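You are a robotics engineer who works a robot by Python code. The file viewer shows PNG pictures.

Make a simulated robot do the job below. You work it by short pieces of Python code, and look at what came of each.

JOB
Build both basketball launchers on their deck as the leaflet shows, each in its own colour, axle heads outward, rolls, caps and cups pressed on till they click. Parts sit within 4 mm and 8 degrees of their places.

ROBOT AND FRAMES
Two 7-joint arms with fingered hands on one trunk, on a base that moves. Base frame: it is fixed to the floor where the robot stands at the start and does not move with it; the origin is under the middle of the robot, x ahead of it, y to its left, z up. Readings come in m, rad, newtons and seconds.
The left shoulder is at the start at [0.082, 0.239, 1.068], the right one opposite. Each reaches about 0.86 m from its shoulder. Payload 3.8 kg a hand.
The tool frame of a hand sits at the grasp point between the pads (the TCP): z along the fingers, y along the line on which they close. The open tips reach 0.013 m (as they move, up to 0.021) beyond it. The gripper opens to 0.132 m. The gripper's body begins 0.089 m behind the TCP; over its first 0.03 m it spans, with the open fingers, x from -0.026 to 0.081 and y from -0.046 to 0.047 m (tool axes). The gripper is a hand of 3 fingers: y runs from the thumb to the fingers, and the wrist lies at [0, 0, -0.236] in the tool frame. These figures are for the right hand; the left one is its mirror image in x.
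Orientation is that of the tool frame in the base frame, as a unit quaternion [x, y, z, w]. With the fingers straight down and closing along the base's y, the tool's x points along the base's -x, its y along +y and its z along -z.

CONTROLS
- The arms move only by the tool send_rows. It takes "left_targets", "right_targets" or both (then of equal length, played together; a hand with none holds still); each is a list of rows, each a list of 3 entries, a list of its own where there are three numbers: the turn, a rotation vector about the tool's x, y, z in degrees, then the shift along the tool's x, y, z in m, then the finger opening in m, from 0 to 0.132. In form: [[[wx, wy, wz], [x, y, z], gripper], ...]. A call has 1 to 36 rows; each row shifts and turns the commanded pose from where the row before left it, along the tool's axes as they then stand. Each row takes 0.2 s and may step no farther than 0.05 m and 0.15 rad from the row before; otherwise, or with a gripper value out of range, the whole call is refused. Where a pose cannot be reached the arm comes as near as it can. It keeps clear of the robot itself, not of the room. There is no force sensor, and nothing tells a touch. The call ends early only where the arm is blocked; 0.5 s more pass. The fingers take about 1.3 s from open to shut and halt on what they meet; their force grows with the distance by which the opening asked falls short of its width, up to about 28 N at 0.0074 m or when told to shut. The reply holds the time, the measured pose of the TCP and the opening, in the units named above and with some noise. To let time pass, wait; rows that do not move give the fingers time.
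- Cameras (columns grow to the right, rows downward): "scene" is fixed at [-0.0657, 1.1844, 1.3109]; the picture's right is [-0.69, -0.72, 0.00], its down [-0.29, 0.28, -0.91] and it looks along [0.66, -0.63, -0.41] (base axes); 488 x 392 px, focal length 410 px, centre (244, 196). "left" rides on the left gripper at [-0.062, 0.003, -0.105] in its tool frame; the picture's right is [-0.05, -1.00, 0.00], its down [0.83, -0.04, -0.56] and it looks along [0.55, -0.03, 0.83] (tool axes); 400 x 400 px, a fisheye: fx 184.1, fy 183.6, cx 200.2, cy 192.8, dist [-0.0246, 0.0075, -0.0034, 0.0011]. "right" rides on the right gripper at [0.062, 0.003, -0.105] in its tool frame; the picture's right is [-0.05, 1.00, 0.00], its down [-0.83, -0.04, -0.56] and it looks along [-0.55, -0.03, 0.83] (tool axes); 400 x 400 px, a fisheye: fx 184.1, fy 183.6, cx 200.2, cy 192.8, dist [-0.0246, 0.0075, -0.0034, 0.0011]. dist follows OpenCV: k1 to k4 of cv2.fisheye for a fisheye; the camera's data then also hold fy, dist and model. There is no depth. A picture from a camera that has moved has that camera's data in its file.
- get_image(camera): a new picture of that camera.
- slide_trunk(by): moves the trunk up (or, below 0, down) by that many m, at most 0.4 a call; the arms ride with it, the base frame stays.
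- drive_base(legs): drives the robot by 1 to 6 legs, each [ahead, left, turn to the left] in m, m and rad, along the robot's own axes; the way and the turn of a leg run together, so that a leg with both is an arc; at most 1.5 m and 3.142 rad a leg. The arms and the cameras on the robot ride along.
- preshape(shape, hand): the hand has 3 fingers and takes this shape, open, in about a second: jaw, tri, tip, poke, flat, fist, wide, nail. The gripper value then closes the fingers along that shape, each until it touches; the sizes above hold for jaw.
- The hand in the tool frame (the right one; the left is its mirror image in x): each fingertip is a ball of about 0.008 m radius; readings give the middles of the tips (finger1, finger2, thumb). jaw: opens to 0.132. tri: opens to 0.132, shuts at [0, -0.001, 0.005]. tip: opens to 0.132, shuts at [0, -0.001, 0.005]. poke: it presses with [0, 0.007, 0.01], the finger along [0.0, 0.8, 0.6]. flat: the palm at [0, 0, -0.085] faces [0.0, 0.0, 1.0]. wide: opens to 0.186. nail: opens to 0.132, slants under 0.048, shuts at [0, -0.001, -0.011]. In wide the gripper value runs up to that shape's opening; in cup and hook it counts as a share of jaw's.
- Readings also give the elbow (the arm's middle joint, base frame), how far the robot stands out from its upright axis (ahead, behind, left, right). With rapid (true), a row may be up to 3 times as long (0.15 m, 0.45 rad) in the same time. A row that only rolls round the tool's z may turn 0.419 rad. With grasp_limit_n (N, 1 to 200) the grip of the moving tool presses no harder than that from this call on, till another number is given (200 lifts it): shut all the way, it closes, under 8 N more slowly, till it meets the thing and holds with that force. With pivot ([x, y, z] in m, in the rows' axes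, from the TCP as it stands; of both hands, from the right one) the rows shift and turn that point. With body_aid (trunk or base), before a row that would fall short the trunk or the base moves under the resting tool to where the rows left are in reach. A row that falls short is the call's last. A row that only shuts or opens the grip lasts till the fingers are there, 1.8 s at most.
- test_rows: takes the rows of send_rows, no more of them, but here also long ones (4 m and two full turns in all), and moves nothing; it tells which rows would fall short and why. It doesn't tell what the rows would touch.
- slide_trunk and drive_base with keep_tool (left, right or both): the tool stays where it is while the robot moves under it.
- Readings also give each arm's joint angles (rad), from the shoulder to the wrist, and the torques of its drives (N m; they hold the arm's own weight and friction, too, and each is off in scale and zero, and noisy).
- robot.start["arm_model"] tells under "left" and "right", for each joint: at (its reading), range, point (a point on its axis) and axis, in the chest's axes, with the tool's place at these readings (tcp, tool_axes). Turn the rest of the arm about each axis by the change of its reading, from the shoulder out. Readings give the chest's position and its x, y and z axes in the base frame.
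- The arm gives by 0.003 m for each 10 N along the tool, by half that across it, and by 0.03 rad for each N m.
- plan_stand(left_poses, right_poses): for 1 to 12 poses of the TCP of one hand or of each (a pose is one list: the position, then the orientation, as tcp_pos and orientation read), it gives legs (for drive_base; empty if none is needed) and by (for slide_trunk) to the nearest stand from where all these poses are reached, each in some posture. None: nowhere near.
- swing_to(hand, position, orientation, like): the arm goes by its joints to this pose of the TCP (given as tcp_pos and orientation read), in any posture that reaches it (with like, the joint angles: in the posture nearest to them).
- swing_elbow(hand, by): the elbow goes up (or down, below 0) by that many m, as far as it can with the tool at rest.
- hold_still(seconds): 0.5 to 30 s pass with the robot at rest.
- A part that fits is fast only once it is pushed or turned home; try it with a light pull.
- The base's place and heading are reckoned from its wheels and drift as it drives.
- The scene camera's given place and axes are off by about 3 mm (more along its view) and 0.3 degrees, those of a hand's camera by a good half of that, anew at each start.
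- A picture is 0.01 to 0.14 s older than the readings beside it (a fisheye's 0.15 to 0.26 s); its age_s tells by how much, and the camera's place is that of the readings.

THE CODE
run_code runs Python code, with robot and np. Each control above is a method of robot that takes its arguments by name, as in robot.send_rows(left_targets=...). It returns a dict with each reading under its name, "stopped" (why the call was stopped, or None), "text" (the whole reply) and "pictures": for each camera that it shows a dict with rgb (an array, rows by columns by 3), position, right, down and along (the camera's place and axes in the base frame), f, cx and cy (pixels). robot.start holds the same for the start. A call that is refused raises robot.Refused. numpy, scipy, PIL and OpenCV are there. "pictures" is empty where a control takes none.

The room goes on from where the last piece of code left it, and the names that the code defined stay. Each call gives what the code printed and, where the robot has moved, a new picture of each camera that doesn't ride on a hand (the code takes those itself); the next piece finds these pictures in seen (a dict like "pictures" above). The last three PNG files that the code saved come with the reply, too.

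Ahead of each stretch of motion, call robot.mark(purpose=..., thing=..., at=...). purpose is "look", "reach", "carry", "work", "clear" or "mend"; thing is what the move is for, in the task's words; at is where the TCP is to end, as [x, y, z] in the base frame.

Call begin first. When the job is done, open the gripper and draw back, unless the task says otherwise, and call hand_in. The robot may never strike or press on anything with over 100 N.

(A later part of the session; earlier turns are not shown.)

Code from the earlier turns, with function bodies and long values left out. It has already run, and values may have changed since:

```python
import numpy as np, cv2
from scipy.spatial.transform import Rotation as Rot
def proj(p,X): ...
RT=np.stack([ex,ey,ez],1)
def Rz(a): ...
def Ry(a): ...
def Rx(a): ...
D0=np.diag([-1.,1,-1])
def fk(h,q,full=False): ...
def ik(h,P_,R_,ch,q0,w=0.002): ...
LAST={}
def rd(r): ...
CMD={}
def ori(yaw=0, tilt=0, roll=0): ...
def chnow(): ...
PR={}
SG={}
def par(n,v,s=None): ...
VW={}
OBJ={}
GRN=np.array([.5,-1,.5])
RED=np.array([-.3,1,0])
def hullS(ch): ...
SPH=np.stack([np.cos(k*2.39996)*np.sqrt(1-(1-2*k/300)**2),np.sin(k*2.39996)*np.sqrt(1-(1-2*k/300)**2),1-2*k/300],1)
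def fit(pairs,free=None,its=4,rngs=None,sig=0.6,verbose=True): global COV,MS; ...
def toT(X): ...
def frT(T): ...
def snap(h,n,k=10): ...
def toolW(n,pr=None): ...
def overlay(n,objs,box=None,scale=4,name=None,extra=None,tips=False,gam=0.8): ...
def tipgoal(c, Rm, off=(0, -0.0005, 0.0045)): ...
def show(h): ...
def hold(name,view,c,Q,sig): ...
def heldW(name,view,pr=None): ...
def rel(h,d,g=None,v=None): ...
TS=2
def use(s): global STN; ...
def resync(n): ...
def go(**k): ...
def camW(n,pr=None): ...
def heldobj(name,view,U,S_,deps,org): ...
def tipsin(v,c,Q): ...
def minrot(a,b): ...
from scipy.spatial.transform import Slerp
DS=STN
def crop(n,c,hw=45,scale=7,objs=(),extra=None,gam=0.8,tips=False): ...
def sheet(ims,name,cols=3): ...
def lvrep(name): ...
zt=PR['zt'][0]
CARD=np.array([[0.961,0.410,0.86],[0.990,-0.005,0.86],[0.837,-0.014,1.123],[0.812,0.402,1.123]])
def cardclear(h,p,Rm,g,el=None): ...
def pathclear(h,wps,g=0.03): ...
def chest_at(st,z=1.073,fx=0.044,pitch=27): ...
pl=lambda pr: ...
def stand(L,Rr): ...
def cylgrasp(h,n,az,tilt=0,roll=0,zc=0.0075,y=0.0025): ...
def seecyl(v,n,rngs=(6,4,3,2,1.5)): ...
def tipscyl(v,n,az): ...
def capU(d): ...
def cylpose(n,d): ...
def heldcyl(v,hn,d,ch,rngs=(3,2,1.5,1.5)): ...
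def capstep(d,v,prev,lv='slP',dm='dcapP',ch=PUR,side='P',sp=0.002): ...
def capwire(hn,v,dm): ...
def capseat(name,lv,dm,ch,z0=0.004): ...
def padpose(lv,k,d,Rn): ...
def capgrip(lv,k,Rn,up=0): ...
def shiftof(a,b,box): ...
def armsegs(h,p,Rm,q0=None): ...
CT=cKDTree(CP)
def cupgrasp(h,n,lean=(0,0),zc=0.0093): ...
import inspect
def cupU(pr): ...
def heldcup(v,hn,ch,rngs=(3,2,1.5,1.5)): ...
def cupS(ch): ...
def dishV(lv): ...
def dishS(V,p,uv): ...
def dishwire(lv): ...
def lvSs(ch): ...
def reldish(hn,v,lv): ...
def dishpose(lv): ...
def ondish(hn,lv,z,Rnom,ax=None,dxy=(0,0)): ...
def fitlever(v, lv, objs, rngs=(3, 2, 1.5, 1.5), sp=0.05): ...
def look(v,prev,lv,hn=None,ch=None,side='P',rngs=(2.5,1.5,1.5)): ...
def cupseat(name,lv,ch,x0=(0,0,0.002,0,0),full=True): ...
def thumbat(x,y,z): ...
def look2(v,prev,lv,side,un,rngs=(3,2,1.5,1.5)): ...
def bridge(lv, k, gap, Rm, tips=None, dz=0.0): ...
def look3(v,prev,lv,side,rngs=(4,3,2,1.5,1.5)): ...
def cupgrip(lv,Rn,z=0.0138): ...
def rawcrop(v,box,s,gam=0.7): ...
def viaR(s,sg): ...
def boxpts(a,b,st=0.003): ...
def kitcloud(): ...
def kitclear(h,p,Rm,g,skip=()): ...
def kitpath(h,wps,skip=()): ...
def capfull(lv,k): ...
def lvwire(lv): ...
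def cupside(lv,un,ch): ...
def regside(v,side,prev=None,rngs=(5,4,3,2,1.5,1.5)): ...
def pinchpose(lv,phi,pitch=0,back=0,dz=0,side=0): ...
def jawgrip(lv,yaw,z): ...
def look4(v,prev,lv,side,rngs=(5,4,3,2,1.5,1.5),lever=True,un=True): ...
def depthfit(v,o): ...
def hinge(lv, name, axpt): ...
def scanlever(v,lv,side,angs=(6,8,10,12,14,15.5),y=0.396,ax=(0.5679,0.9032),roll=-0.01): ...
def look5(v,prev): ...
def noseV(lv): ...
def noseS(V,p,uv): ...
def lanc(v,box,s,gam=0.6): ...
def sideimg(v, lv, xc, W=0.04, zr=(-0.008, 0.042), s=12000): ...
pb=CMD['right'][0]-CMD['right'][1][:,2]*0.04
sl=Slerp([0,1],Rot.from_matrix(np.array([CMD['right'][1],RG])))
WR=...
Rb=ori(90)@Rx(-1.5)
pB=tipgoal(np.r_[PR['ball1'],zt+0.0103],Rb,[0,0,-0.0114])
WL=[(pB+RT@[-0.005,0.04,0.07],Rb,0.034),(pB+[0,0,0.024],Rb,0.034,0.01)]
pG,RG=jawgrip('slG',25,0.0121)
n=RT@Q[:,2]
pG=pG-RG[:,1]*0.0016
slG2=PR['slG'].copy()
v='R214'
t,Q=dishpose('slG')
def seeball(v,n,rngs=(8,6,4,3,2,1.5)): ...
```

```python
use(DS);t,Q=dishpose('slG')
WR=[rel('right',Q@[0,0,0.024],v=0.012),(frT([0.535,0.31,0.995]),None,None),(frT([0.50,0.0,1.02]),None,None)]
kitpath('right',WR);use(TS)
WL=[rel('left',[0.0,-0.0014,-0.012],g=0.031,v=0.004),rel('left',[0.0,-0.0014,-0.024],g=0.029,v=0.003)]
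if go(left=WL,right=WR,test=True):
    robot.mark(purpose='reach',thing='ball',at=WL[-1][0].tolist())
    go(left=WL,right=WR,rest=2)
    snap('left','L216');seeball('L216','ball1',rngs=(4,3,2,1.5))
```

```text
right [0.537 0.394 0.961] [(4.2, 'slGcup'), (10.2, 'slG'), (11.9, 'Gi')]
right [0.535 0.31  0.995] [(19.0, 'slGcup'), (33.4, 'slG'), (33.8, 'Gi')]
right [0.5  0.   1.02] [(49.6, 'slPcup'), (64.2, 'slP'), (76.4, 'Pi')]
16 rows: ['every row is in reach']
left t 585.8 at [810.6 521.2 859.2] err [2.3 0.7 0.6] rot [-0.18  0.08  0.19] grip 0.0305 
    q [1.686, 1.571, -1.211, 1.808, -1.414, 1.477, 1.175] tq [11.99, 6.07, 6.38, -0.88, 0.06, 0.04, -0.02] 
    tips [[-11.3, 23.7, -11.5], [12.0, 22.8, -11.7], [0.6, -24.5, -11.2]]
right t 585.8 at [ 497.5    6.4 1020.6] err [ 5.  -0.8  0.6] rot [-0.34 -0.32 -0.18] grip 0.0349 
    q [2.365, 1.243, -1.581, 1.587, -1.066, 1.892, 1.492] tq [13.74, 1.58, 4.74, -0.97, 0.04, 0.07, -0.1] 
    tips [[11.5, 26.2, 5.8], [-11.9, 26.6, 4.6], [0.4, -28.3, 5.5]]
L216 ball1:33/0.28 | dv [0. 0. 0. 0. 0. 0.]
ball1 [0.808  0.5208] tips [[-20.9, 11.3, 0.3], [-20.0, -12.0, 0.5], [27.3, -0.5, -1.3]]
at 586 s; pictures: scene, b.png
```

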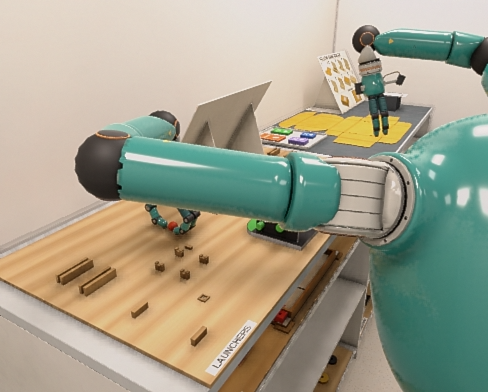

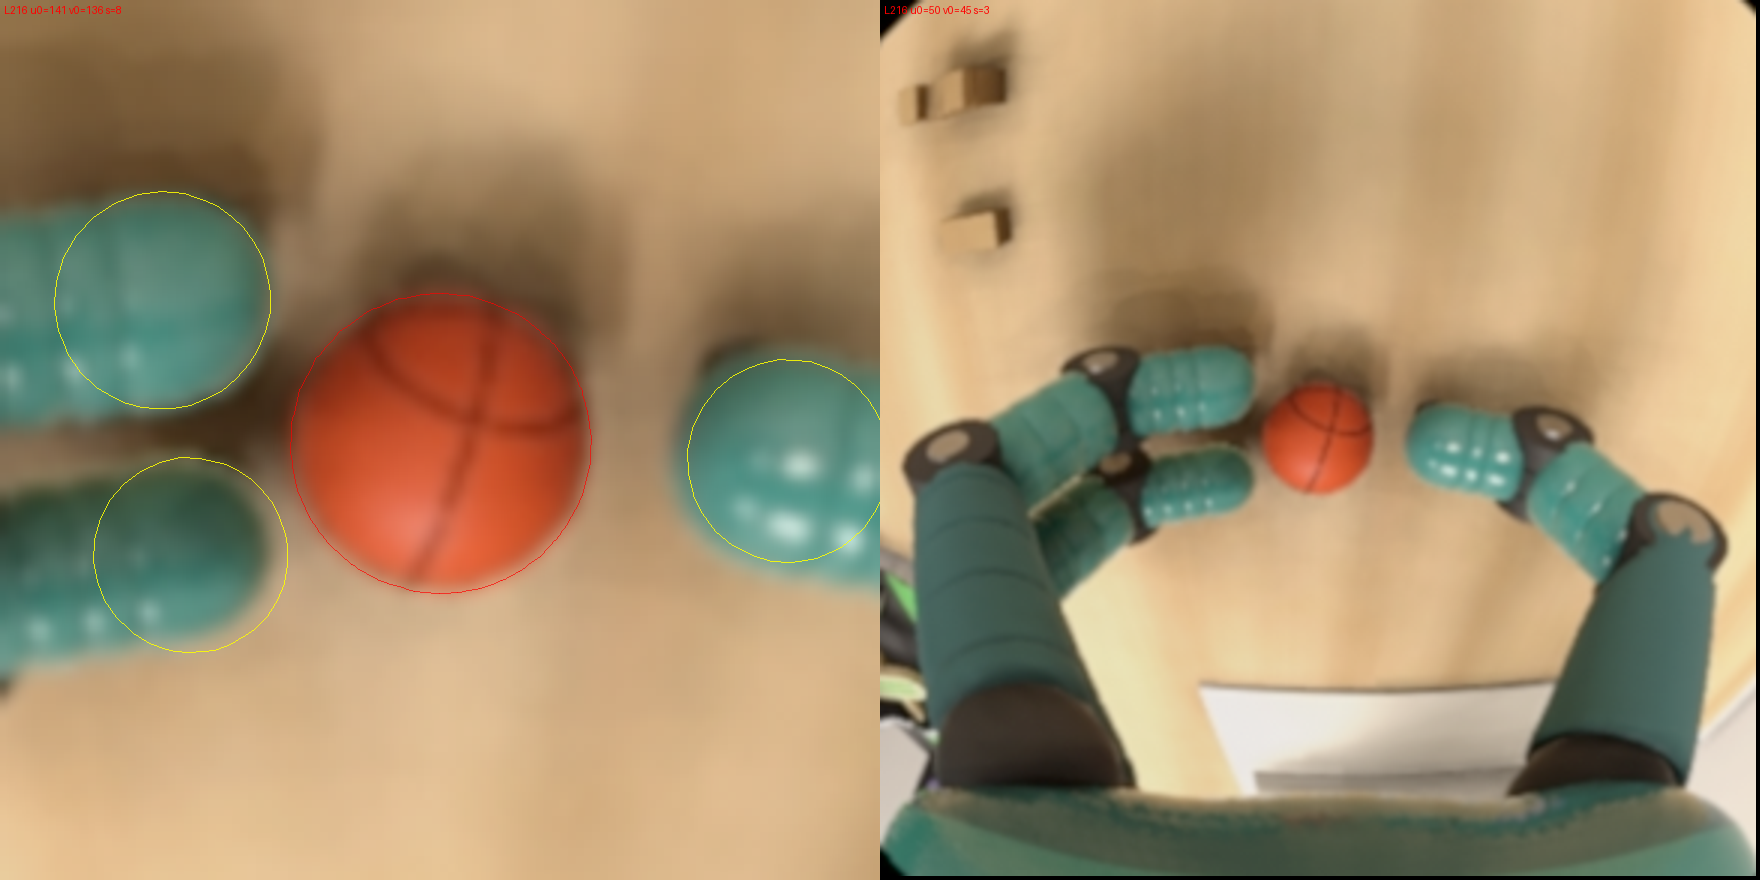

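```python
go(left=[rel('left',[-0.0004,0.0003,-0.0011])],grip={'left':0.0},rest=1,grasp_limit_n=4)
snap('left','L217')
hold('hb','L217',np.r_[PR['ball1'],zt+0.0115],np.eye(3),[0.002,0.002,0.0012,0.001,0.001,0.001])
def heldball(v,hn):
    S_=hullS(RED);S_.chroma=True;o=heldobj(hn,v,lambda pr:np.vstack([SPH*pr['rball'],[0,0,0]]),S_,['rball'],np.zeros(3))
    fit([(v,o)],free=lambda m:m==hn,its=4,rngs=[4,3,2,1.5]);print(hn,np.round(PR[hn][:3]*1000,1),tipsin(v,*heldW(hn,v)).tolist());return o
o=heldball('L217','hb');crop('L217',heldW('hb','L217')[0],hw=55,scale=8,objs=[o],tips=True).save('b.png')
def overcup(hn,lv,z,Rn,dx=-0.0012,dy=0):
    t,Qq=dishpose(lv);Rm=RT@minrot(-(RT.T@Rn)[:,2],Qq[:,2])@RT.T@Rn@Rx(-1.0)
    return tipgoal(t+Qq@[dx,dy,z],Rm,PR[hn][:3]),Rm
T=tipsin('L217',*heldW('hb','L217'))
w1=rel('left',[0,0,0.014],v=0.008);w2=rel('left',[-0.03,0.0,0.07])
use(DS);pD,RD=overcup('hb','slG',0.038,ori(90));pE,_=overcup('hb','slG',0.023,ori(90))
sl=Slerp([0,1],Rot.from_matrix(np.array([CMD['left'][1],RD])))
WL=[w1,w2,(frT([0.64,0.46,0.975]),sl(0.6).as_matrix(),None),(pD+[0,0,0.012],RD,None),(pD,RD,None,0.008)]
kitpath('left',WL);use(TS);pathclear('left',WL,0.02);use(DS)
ok=go(left=WL+[(pE,RD,None)],test=True)
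if ok and np.abs(T[:,2]).max()<3.5:
    robot.mark(purpose='carry',thing='ball',at=pE.tolist())
    go(left=WL,rest=3)
    look4('L218',None,'slG','G',un=False);o=heldball('L218','hb');t,Q=dishpose('slG');print('ball from dish centre',np.round((heldW('hb','L218')[0]-t)@Q*1000,1))
```

```text
left t 587.5 at [810.5 521.5 858. ] err [2.7 0.6 0.5] rot [-0.18  0.08  0.19] grip 0.0138 
    q [1.682, 1.573, -1.213, 1.813, -1.414, 1.471, 1.176] tq [11.6, 5.83, 6.29, -1.08, 0.11, 0.01, 0.0] 
    tips [[-10.9, 13.8, -10.9], [11.7, 14.0, -11.7], [0.4, -17.9, -11.5]]
L217 hb@L217:16/0.19 | dv [0. 0. 0. 0. 0. 0.]
hb [  1.1   1.4 -13. ] [[-12.5, 12.0, -1.8], [-12.6, -10.6, -0.9], [19.3, 0.8, -2.1]]
left [0.803 0.521 0.871] [(63.3, 'table'), (105.9, 'deck'), (134.0, 'Go')]
left [0.773 0.52  0.927] [(71.3, 'table'), (111.1, 'deck'), (130.4, 'Go')]
left [0.64  0.46  0.975] [(63.0, 'Go'), (70.6, 'slGcap'), (90.8, 'hG')]
left [0.532 0.397 0.959] [(24.7, 'slGcup'), (38.9, 'slG'), (41.7, 'slGcap')]
left [0.532 0.397 0.947] [(13.1, 'slGcup'), (27.4, 'slG'), (32.0, 'slGcap')]
left card clearance/part/elbow z [(67.7, 63, 1.123), (67.8, 63, 1.129), (71.1, 59, 1.148), (113.2, 59, 1.151), (150.3, 68, 1.146)]
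16 rows: ['every row is in reach']
left t 591.0 at [534.9 398.1 947.2] err [2.5 0.7 0.7] rot [-0.41  0.18  0.08] grip 0.0 
    q [1.974, 1.262, -1.103, 2.283, -1.011, 1.51, 2.002] tq [12.3, 3.38, 5.28, -1.82, 0.27, -0.08, 0.02] 
    tips [[-11.5, 3.0, -10.9], [12.3, 2.6, -10.8], [-0.3, -7.9, -13.5]]
L218 deck:81/0.30 dsc:36/0.40 qGo:86/0.16 | dv [-1.9  0.8 -0.6 -3.6 -0.4 -3. ]
L218 slGs:56/0.38 dshG:19/0.15 kG:19/0.48 | dv [-1.9  0.8 -0.6 -3.6 -0.4 -3. ]
slG axle pt [0.5673 0.3949 0.9028] angles [-0.5 15.3 -0.4] peg top [0.6142 0.3948 0.9285] dish [0.5251 0.3953 0.9221]
tips [[-1.5, 14.9, 37.2], [-1.1, -8.9, 37.2], [9.5, 3.7, 39.5]]
L218 hb@L218:3/0.01 | dv [-1.9  0.8 -0.6 -3.6 -0.4 -3. ]
hb [  1.3   3.8 -13.7] [[0.7, 12.8, -2.9], [1.2, -11.0, -2.9], [11.7, 1.6, -0.6]]
ball from dish centre [-2.2  2.1 40.1]
at 591 s; pictures: scene, b.png, a.png
```

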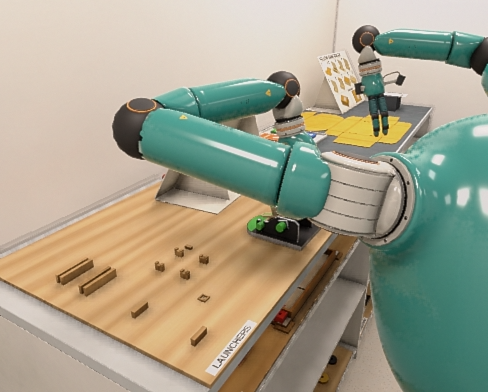

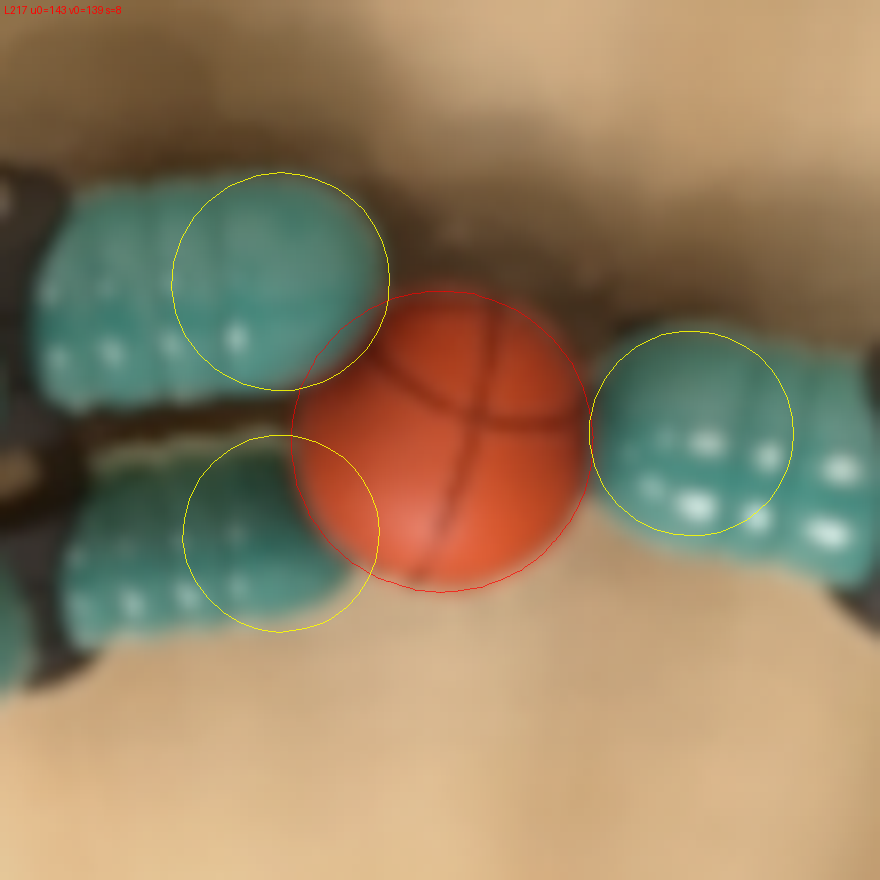

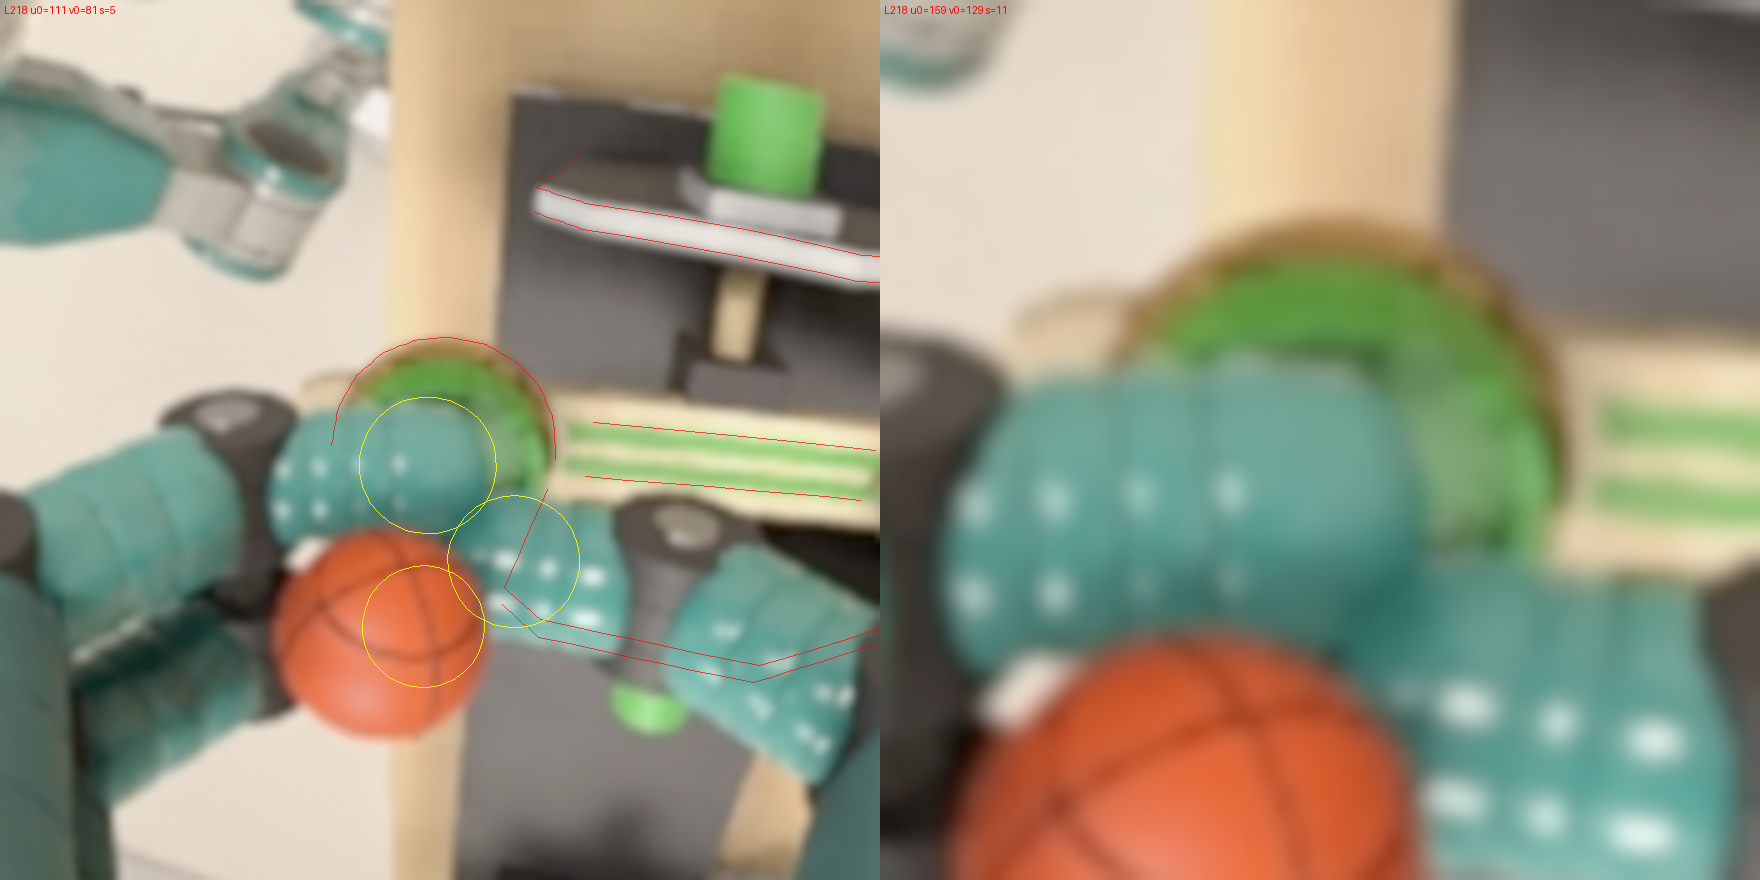

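```python
resync('L218');t,Q=dishpose('slG')
Rm=CMD['left'][1];pE=tipgoal(t+Q@[0.0006,0,0.0222],Rm,[0,0,-0.0114]);print(toT(pE)-toT(CMD['left'][0]))
robot.mark(purpose='carry',thing='ball',at=pE.tolist())
go(left=[(pE,Rm,None,0.003)],rest=3)
look4('L219','L218','slG','G',un=False,rngs=(3,2,1.5,1.5))
```

```text
resync left [533.7 398.9 947. ] d [1.3 1.5 0.5] [-0.59  0.16 -0.11]
[-0.005  -0.0035 -0.0146]
left t 593.1 at [531.5 392.6 933.5] err [ 2.8 -2.8  1.2] rot [ 0.31 -0.16  0.08] grip 0.0 
    q [1.953, 1.237, -1.122, 2.299, -1.052, 1.484, 2.025] tq [12.19, 2.6, 5.31, -1.51, 0.3, -0.11, -0.01] 
    tips [[-11.5, 3.0, -10.9], [12.3, 2.6, -10.8], [-0.3, -7.9, -13.5]]
L219 deck:90/0.17 dsc:30/0.36 qGi:13/0.57 qGo:94/0.14 | dv [-2.2  1.3 -1.2 -3.7  0.3 -1.4]
L219 slGs:49/0.32 dshG:22/0.15 kG:19/0.31 | dv [-2.2  1.3 -1.2 -3.7  0.3 -1.4]
slG axle pt [0.5673 0.3948 0.9025] angles [-0.6 15.1 -0.2] peg top [0.6141 0.3948 0.9284] dish [0.5249 0.3951 0.9217]
tips [[-2.3, 10.9, 22.6], [-1.8, -12.9, 22.5], [8.7, -0.3, 24.8]]
at 593 s; pictures: scene, a.png
```

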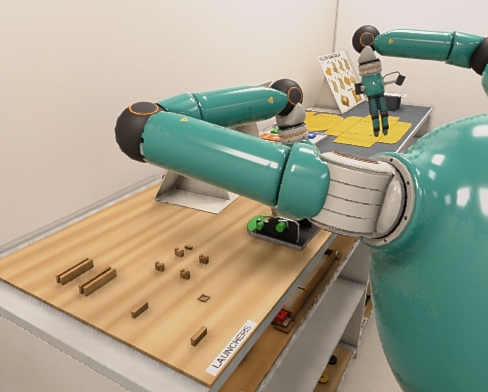

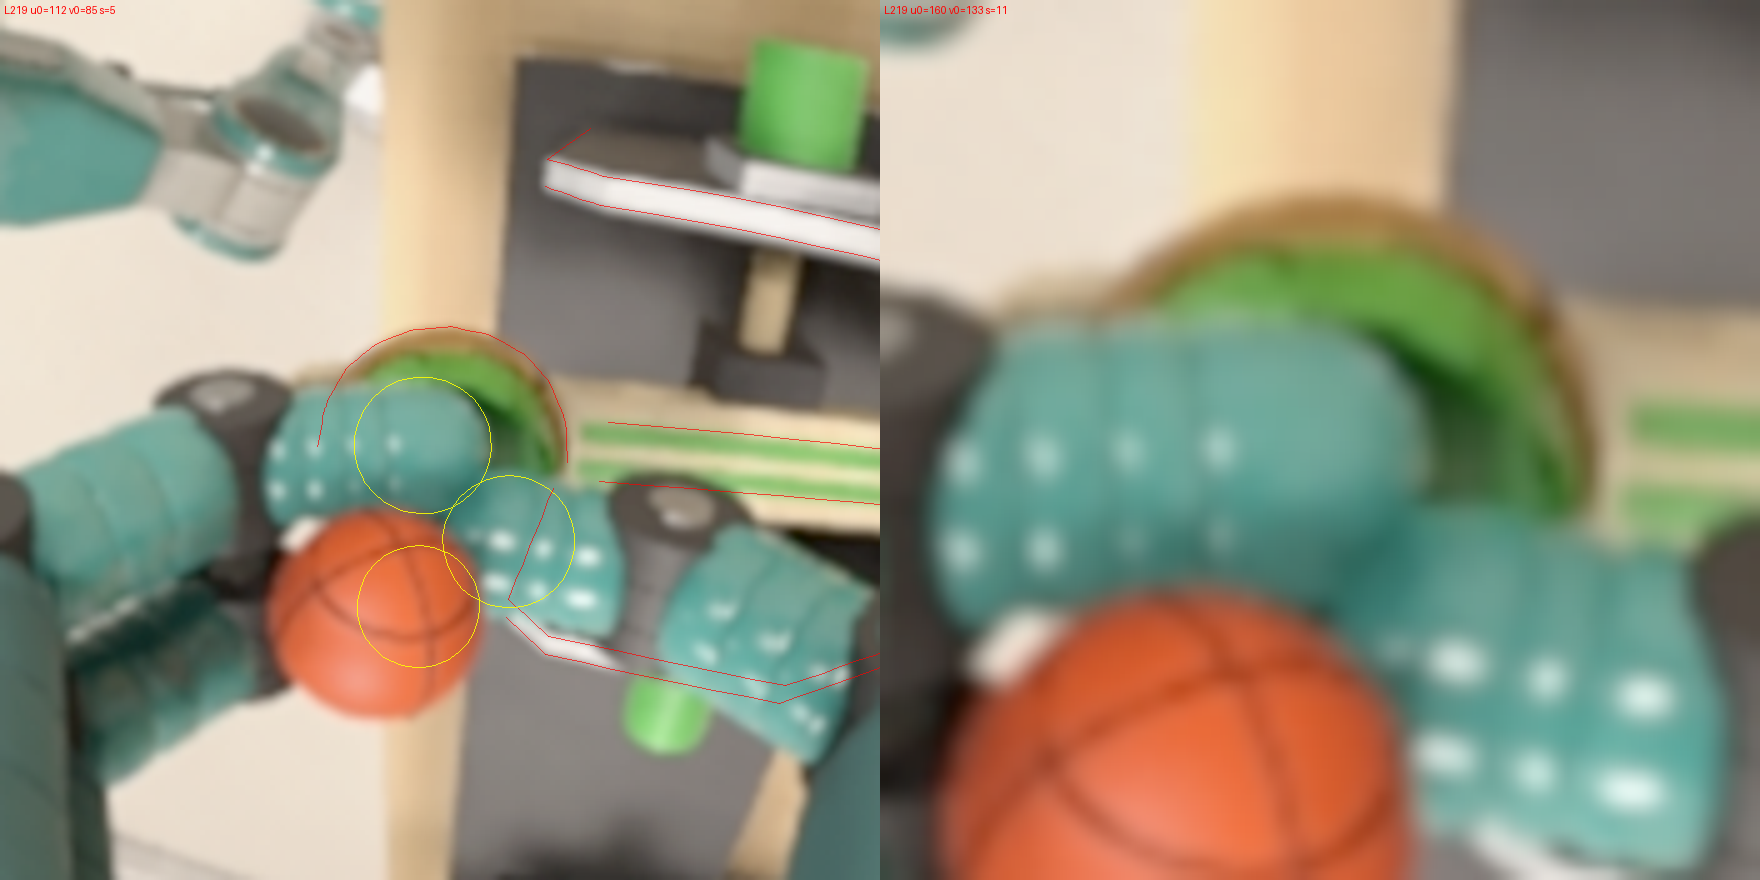

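```python
def creep(h,gs,k=1):
    rows=[[[0,0,0],[0,0,0],g] for g in gs for _ in range(k)];r=rd(robot.send_rows(**{h+'_targets':rows}));CMD[h][2]=gs[-1];show(h);return r
creep('left',[0.004,0.008,0.012])
snap('left','L220');PR['v_L220'][:]=PR['v_L219']
sheet([crop('L220',t,hw=55,scale=8,gam=0.7),crop('L220',t,hw=55,scale=8,gam=0.7,tips=True,objs=['dshG'])],'a.png',2)
```

```text
left t 594.7 at [531.6 392.6 933.5] err [ 2.9 -2.8  1.2] rot [ 0.31 -0.16  0.08] grip 0.0108 
    q [1.953, 1.237, -1.122, 2.299, -1.052, 1.484, 2.025] tq [12.18, 3.24, 5.42, -1.55, 0.28, -0.12, -0.02] 
    tips [[-12.2, 14.2, -11.4], [12.5, 13.8, -10.2], [0.3, -14.9, -11.4]]
at 595 s; pictures: scene, a.png
```

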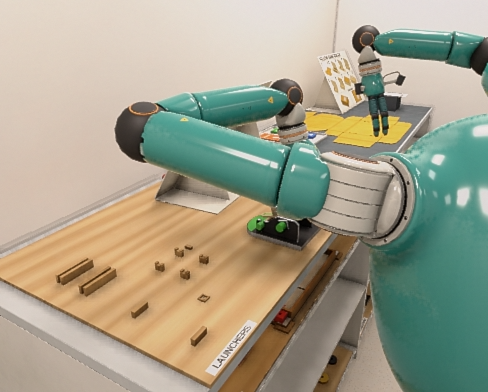

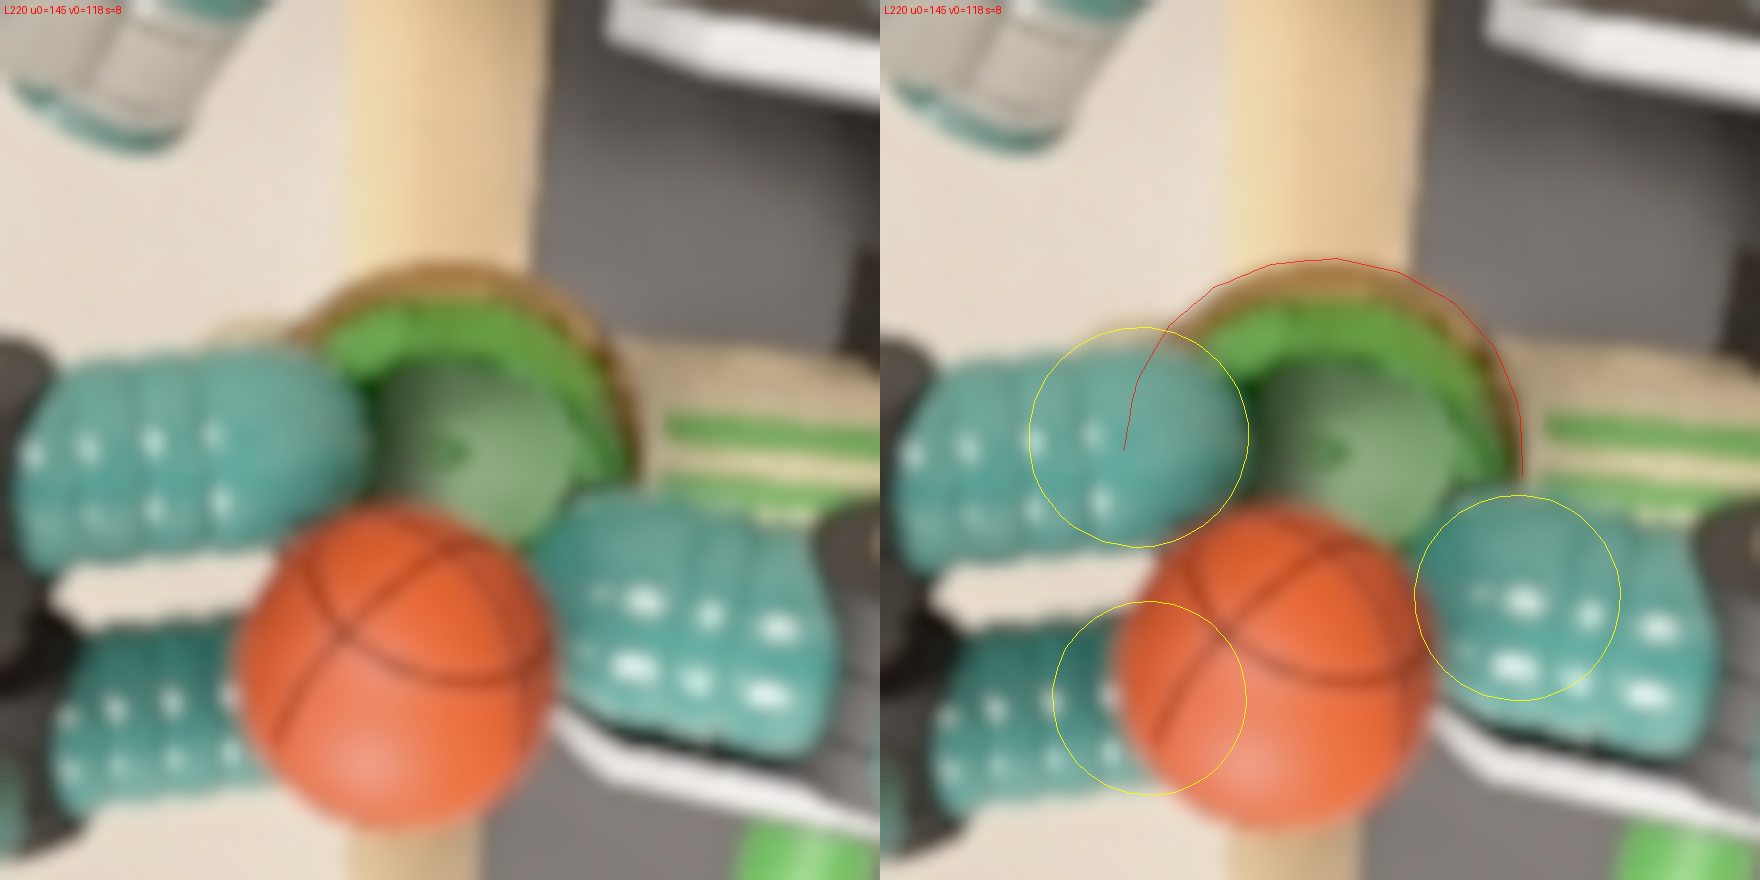

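```python
creep('left',[0.016,0.02,0.024,0.03])
snap('left','L221');PR['v_L221'][:]=PR['v_L219']
sheet([crop('L221',t,hw=55,scale=8,gam=0.7),crop('L221',t,hw=146,scale=3,gam=0.7,objs=['slGs','kG'])],'a.png',2)
```

```text
left t 597.0 at [531.6 392.6 933.5] err [ 2.9 -2.8  1.2] rot [ 0.31 -0.16  0.08] grip 0.0279 
    q [1.953, 1.237, -1.122, 2.299, -1.052, 1.484, 2.025] tq [12.09, 2.67, 5.28, -1.52, 0.3, -0.12, 0.0] 
    tips [[-12.7, 23.2, -10.6], [13.0, 22.9, -11.6], [-0.1, -23.9, -11.9]]
at 597 s; pictures: scene, a.png
```

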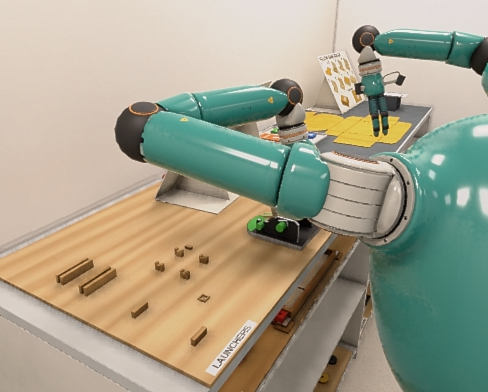

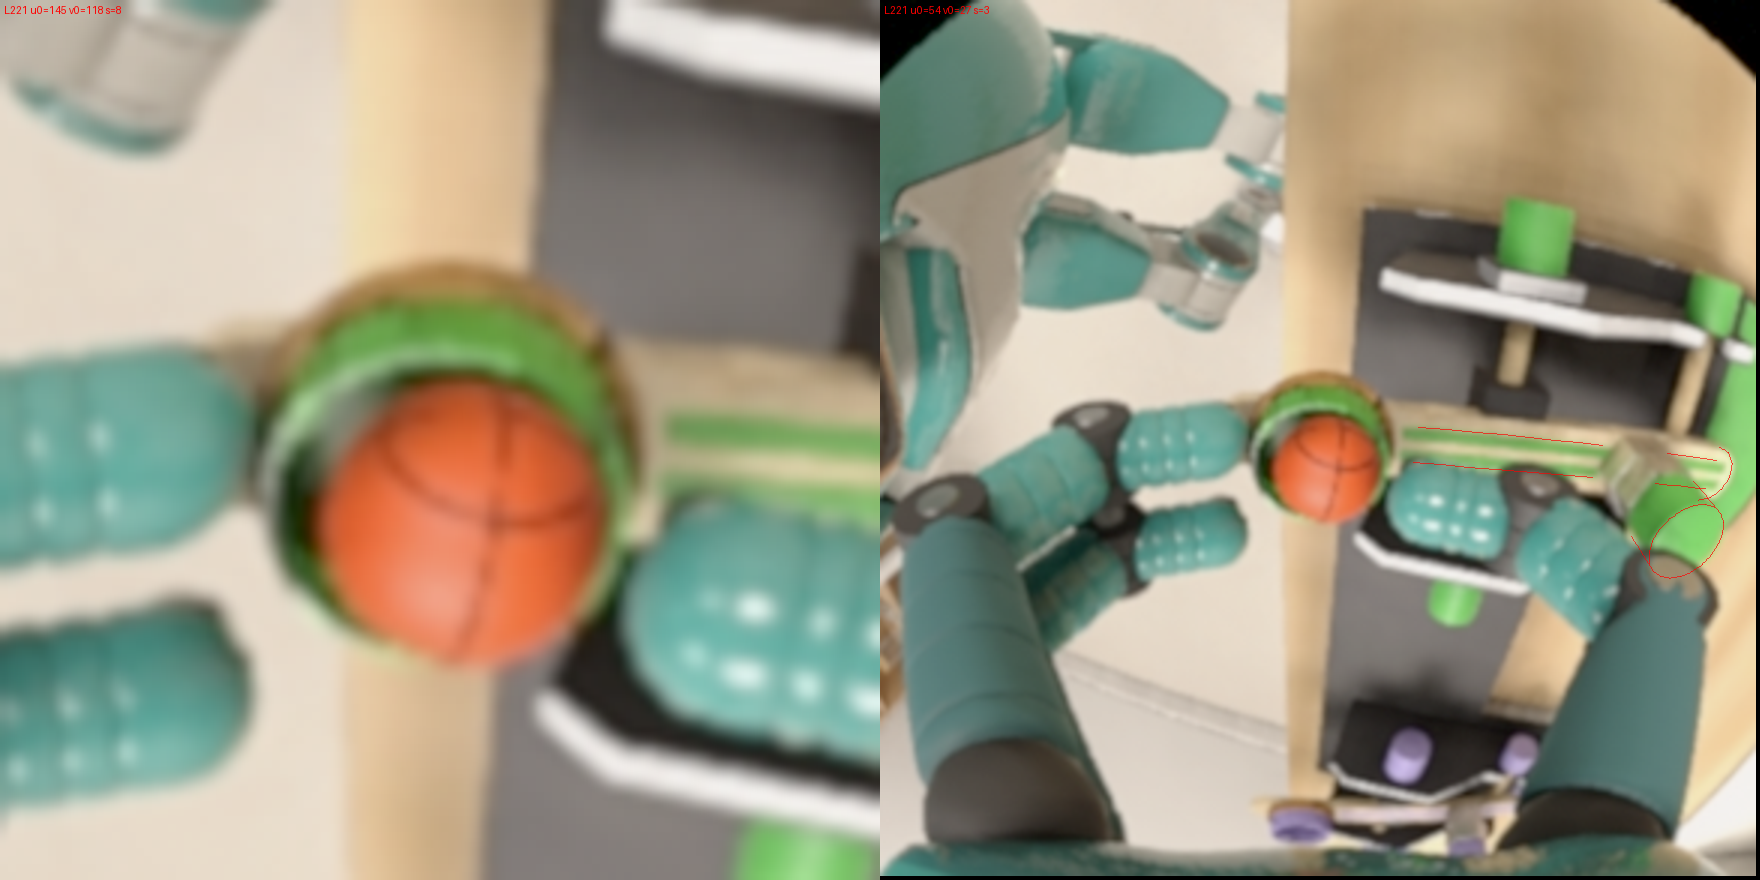

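```python
look4('L222','L219','slG','G',un=False,rngs=(2,1.5))
use(TS); print(np.round(CARD,3)); print(CT.data.min(0),CT.data.max(0),len(CT.data))
print(LAST['stands out'],LAST['robot x, y, heading'],LAST['trunk travel left (down, up)'],np.round(toT(LAST['chest position']),3),np.round(np.array(LAST['chest axes'])@RT,2))
x,y,hd=LAST['robot x, y, heading'];print(np.r_[toT([x,y,0])[:2],np.degrees(hd-PR['st%d'%TS][0])])
print(robot.start['arm_model']['left']['point'],robot.start['text'][:3000])
# stored views that show ball 2
o=[]
for v in VW:
    if VW[v]['cam']=='scene': continue
    try:
        p=camW(v);X=np.r_[PR['ball2'],zt+0.0115];d=np.linalg.norm(X-p['position']);uv=proj(p,X)
        if np.linalg.norm(uv-200)<185 and (X-p['position'])@p['along']>0:
            px=p['rgb'][int(uv[1])-2:int(uv[1])+3,int(uv[0])-2:int(uv[0])+3].reshape(-1,3).astype(int)
            if (px[:,0]-2*px[:,1]).max()>0: o.append((v,round(d,2)))
    except Exception as e: pass
print(o)
```

```text
L222 deck:99/0.26 dsc:34/0.23 qGi:27/0.27 qGo:93/0.14 | dv [-2.   1.4 -0.5 -3.2  2.9 -1.3]
L222 slGs:38/0.20 dshG:23/0.10 kG:14/0.19 | dv [-2.   1.4 -0.5 -3.2  2.9 -1.3]
slG axle pt [0.5674 0.3946 0.9025] angles [-0.5 14.8 -0.1] peg top [0.6141 0.3948 0.9287] dish [0.525  0.3948 0.9215]
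tips [[-22.5, 12.5, 24.1], [-22.2, -13.2, 25.1], [24.6, -0.1, 23.5]]
[[ 0.961  0.414  0.86 ]
 [ 0.99  -0.005  0.86 ]
 [ 0.837 -0.014  1.123]
 [ 0.812  0.407  1.123]]
[ 0.812 -0.014  0.86 ] [0.99   0.4145 1.123 ] 5100
[0.595, 0.28, 0.505, 0.495] [0.0655, 0.515, -0.248] [-0.376, 0.105] [0.242 0.441 1.075] [[ 0.77 -0.45 -0.45]
 [ 0.5   0.86  0.  ]
 [ 0.39 -0.23  0.89]]
[  0.2077   0.4659 -30.2865]
[[0.02, 0.1739, 0.0], [0.0391, 0.239, 0.0127], [-0.018, 0.3045, 0.0552], [-0.1303, 0.4624, 0.1746], [-0.0507, 0.4676, 0.2344], [0.1311, 0.436, 0.3174], [0.1559, 0.436, 0.2683]] t: 0.0
left_tcp_pos: [0.3006, 0.436, 1.0627]
left_orientation: [0.0, 1.0, 0.0, 0.0]
left_grip_width: 0.1317
left_shape: jaw
left_fingertips: [[-0.012, 0.0741, 0.0057], [0.0117, 0.0747, 0.0052], [0.0001, -0.075, 0.0038]]
left_joint angles: [1.215, 2.552, -0.621, 2.046, -0.766, 1.532, -1.414]
left_joint torques: [1.67, 6.81, 4.16, -4.0, 0.03, 0.0, -0.02]
left_elbow: [0.0049, 0.4638, 1.2891]
right_tcp_pos: [0.4327, 0.0716, 1.0619]
right_orientation: [0.0, 1.0, 0.0, 0.0]
right_grip_width: 0.132
right_shape: jaw
right_fingertips: [[0.0124, 0.0749, 0.0051], [-0.0119, 0.0739, 0.0045], [-0.0002, -0.0757, 0.0037]]
right_joint angles: [2.241, 0.452, -0.909, 1.428, 1.744, -2.011, -0.021]
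right_joint torques: [16.21, 5.01, 5.16, -0.37, 0.13, -0.12, -0.09]
right_elbow: [0.3997, -0.1954, 1.1671]
trunk travel left (down, up): [-0.375, 0.107]
robot x, y, heading: [-0.0004, -0.0036, -0.006]
stands out: [0.486, 0.28, 0.534, 0.3]
chest position: [0.0414, 0.0012, 1.0749]
chest axes: [[0.8929, 0.0, -0.4503], [0.0, 1.0, 0.0], [0.4503, 0.0, 0.8929]]
[('L2', np.float64(0.51)), ('L3', np.float64(0.36)), ('L4', np.float64(0.29)), ('L157', np.float64(0.22)), ('L158', np.float64(0.2)), ('L159', np.float64(0.23))]
at 597 s; pictures: a.png
```

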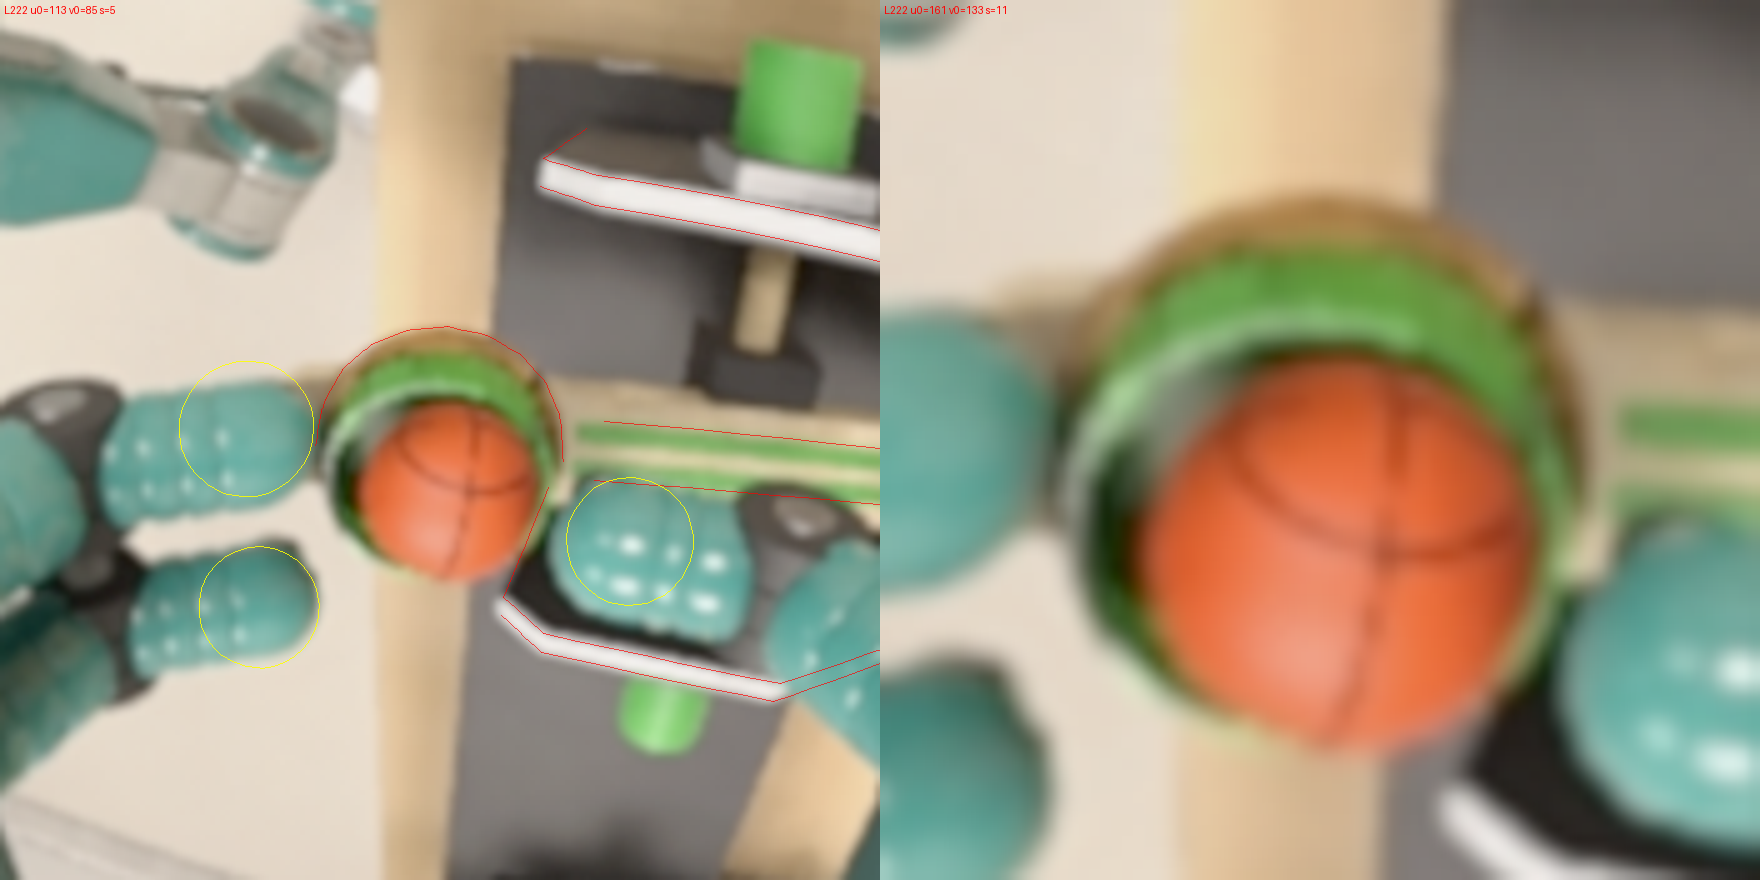

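```python
q=np.array(LAST['left_joint angles']);ch=chnow();pts=fk('left',q,True)[2];W=[toT(ch[0]+ch[1]@x) for x in pts];print(np.round(W,3))
tp=toT(LAST['left_tcp_pos']);Rm=RT.T@Rot.from_quat(LAST['left_orientation']).as_matrix();wr=tp-Rm[:,2]*0.236
print('wrist',np.round(wr,3),'L1',np.linalg.norm(W[3]-W[1]),'L2',np.linalg.norm(wr-W[3]),'elbow reading',np.round(toT(LAST['left_elbow']),3))
B2=np.r_[PR['ball2'],zt+0.0115]
def ballpose(yaw,lx,ly,d=0.0012,B=None):
    # lx: wrist toward the robot (-x), ly: wrist toward +y, degrees
    Rm=RT@Rx(-ly)@Ry(-lx)@Rz(yaw)@D0@Rx(-1.0);return tipgoal(B2 if B is None else B,Rm,[0,0.0015,-0.0114-d]),Rm
p,Rm=ballpose(90,5,10);print(np.round(toT(p-Rm[:,2]*0.236),3))
qc=np.array([1.75,1.0,-1.2,0.8,-1.45,1.52,1.4])
res=[]
for th in(-40,-50,-60,-70):
  for y in(0.36,0.40,0.44,0.48,0.52):
    chs=chest_at((0.207,y,th));row=[]
    for lx,ly in((0,10),(5,10),(8,8),(5,14),(8,12),(10,18)):
        p,Rm=ballpose(90,lx,ly);qq,e,a,el=ik('left',p,Rm,chs,qc,w=0.001)
        row.append('%4.0f/%.2f/%.2f'%(cardclear('left',p,Rm,0.03,el)[0],qq[3],el[2]) if e<0.001 and a<0.3 else '     --       ')
    print(th,y,' '.join(row))
```

```text
[[0.345 0.582 1.066]
 [0.401 0.62  1.081]
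 [0.493 0.645 1.096]
 [0.715 0.676 1.137]
 [0.696 0.579 1.149]
 [0.602 0.4   1.159]
 [0.586 0.4   1.107]]
wrist [0.602 0.398 1.159] L1 0.32376366932378636 L2 0.3002676178207075 elbow reading [0.714 0.676 1.138]
[1.006 0.335 1.091]
-40 0.36  -45/0.50/1.08  -25/0.77/1.08  -25/0.87/1.09  -14/0.81/1.08  -14/0.90/1.08   -2/1.01/1.08
-40 0.4      --         -27/0.63/1.08  -25/0.74/1.08  -13/0.69/1.08  -13/0.80/1.08   -2/0.93/1.08
-40 0.44      --         -41/0.34/1.08  -33/0.54/1.08  -20/0.49/1.08  -16/0.63/1.08   -2/0.81/1.07
-40 0.48      --             --             --             --         -39/0.24/1.08   -2/0.64/1.07
-40 0.52      --             --             --             --             --         -21/0.21/1.08
-50 0.36  -20/0.84/1.09  -11/1.01/1.10  -13/1.09/1.11   -1/1.03/1.10   -3/1.11/1.11   -2/1.19/1.12
-50 0.4  -18/0.75/1.09   -7/0.94/1.09   -9/1.02/1.10    3/0.97/1.09    0/1.05/1.10   -2/1.14/1.10
-50 0.44  -21/0.61/1.08   -6/0.83/1.09   -8/0.91/1.09    3/0.88/1.09    0/0.96/1.09   -2/1.07/1.09
-50 0.48  -43/0.26/1.08  -10/0.67/1.08  -10/0.77/1.09    3/0.74/1.08    0/0.83/1.08   -2/0.97/1.08
-50 0.52      --         -28/0.36/1.08  -21/0.53/1.08   -5/0.52/1.08   -5/0.64/1.08   -2/0.83/1.08
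-60 0.36  -17/1.00/1.13  -10/1.14/1.14  -12/1.21/1.15   -3/1.16/1.15   -5/1.23/1.15   -2/1.29/1.16
-60 0.4   -8/0.94/1.12   -1/1.10/1.13   -4/1.17/1.13    3/1.12/1.13    0/1.19/1.14   -2/1.26/1.15
-60 0.44   -4/0.87/1.10    4/1.03/1.11    1/1.10/1.12    3/1.06/1.12    0/1.13/1.12   -2/1.22/1.13
-60 0.48   -5/0.75/1.09    4/0.93/1.10    1/1.01/1.11    3/0.97/1.10    0/1.05/1.11   -2/1.15/1.12
-60 0.52  -13/0.56/1.08    3/0.80/1.09    1/0.88/1.09    3/0.86/1.09    0/0.93/1.10   -2/1.06/1.10
-70 0.36  -26/1.05/1.16  -20/1.19/1.17  -21/1.26/1.17  -16/1.19/1.17  -16/1.27/1.17   -5/1.31/1.16
-70 0.4  -18/1.03/1.16  -10/1.17/1.17  -12/1.24/1.17   -4/1.18/1.17   -5/1.25/1.17   -2/1.31/1.17
-70 0.44   -8/0.98/1.15   -1/1.13/1.16   -3/1.20/1.16    3/1.15/1.16    0/1.22/1.16   -2/1.29/1.17
-70 0.48   -0/0.91/1.13    4/1.06/1.14    1/1.13/1.15    3/1.09/1.15    0/1.16/1.15   -2/1.25/1.16
-70 0.52    1/0.80/1.11    4/0.97/1.12    1/1.04/1.13    3/1.01/1.13    0/1.08/1.13   -2/1.18/1.15
at 597 s; pictures: none, as the robot has not moved
```

```python
snap('scene','S223');p=camW('S223')
ax=(W[4]-W[5]);ax/=np.linalg.norm(ax)
ex_=[]
for s in(0,0.04,0.08,0.12,0.16,0.2,0.24):
    c=W[5]+ax*s;d=c-p['position'];e=np.cross(ax,d);e/=np.linalg.norm(e);ex_.append([c-e*0.04,c+e*0.04])
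ex_.append([W[5],W[5]+ax*0.3]);ex_.append(list(CARD)+[CARD[0]])
ex_.append([W[5],tp])
overlay('S223',[],(100,50,340,220),7,'a.png',ex_,False,0.9)
print(np.round(p['position'],3),[ (v) for v in VW if VW[v]['cam']=='scene'])
```

```text
[0.255 1.148 1.311] ['S0', 'S47', 'S53', 'S60', 'S100', 'S108', 'S111', 'S114', 'S121', 'S143', 'S223']
at 597 s; pictures: a.png
```

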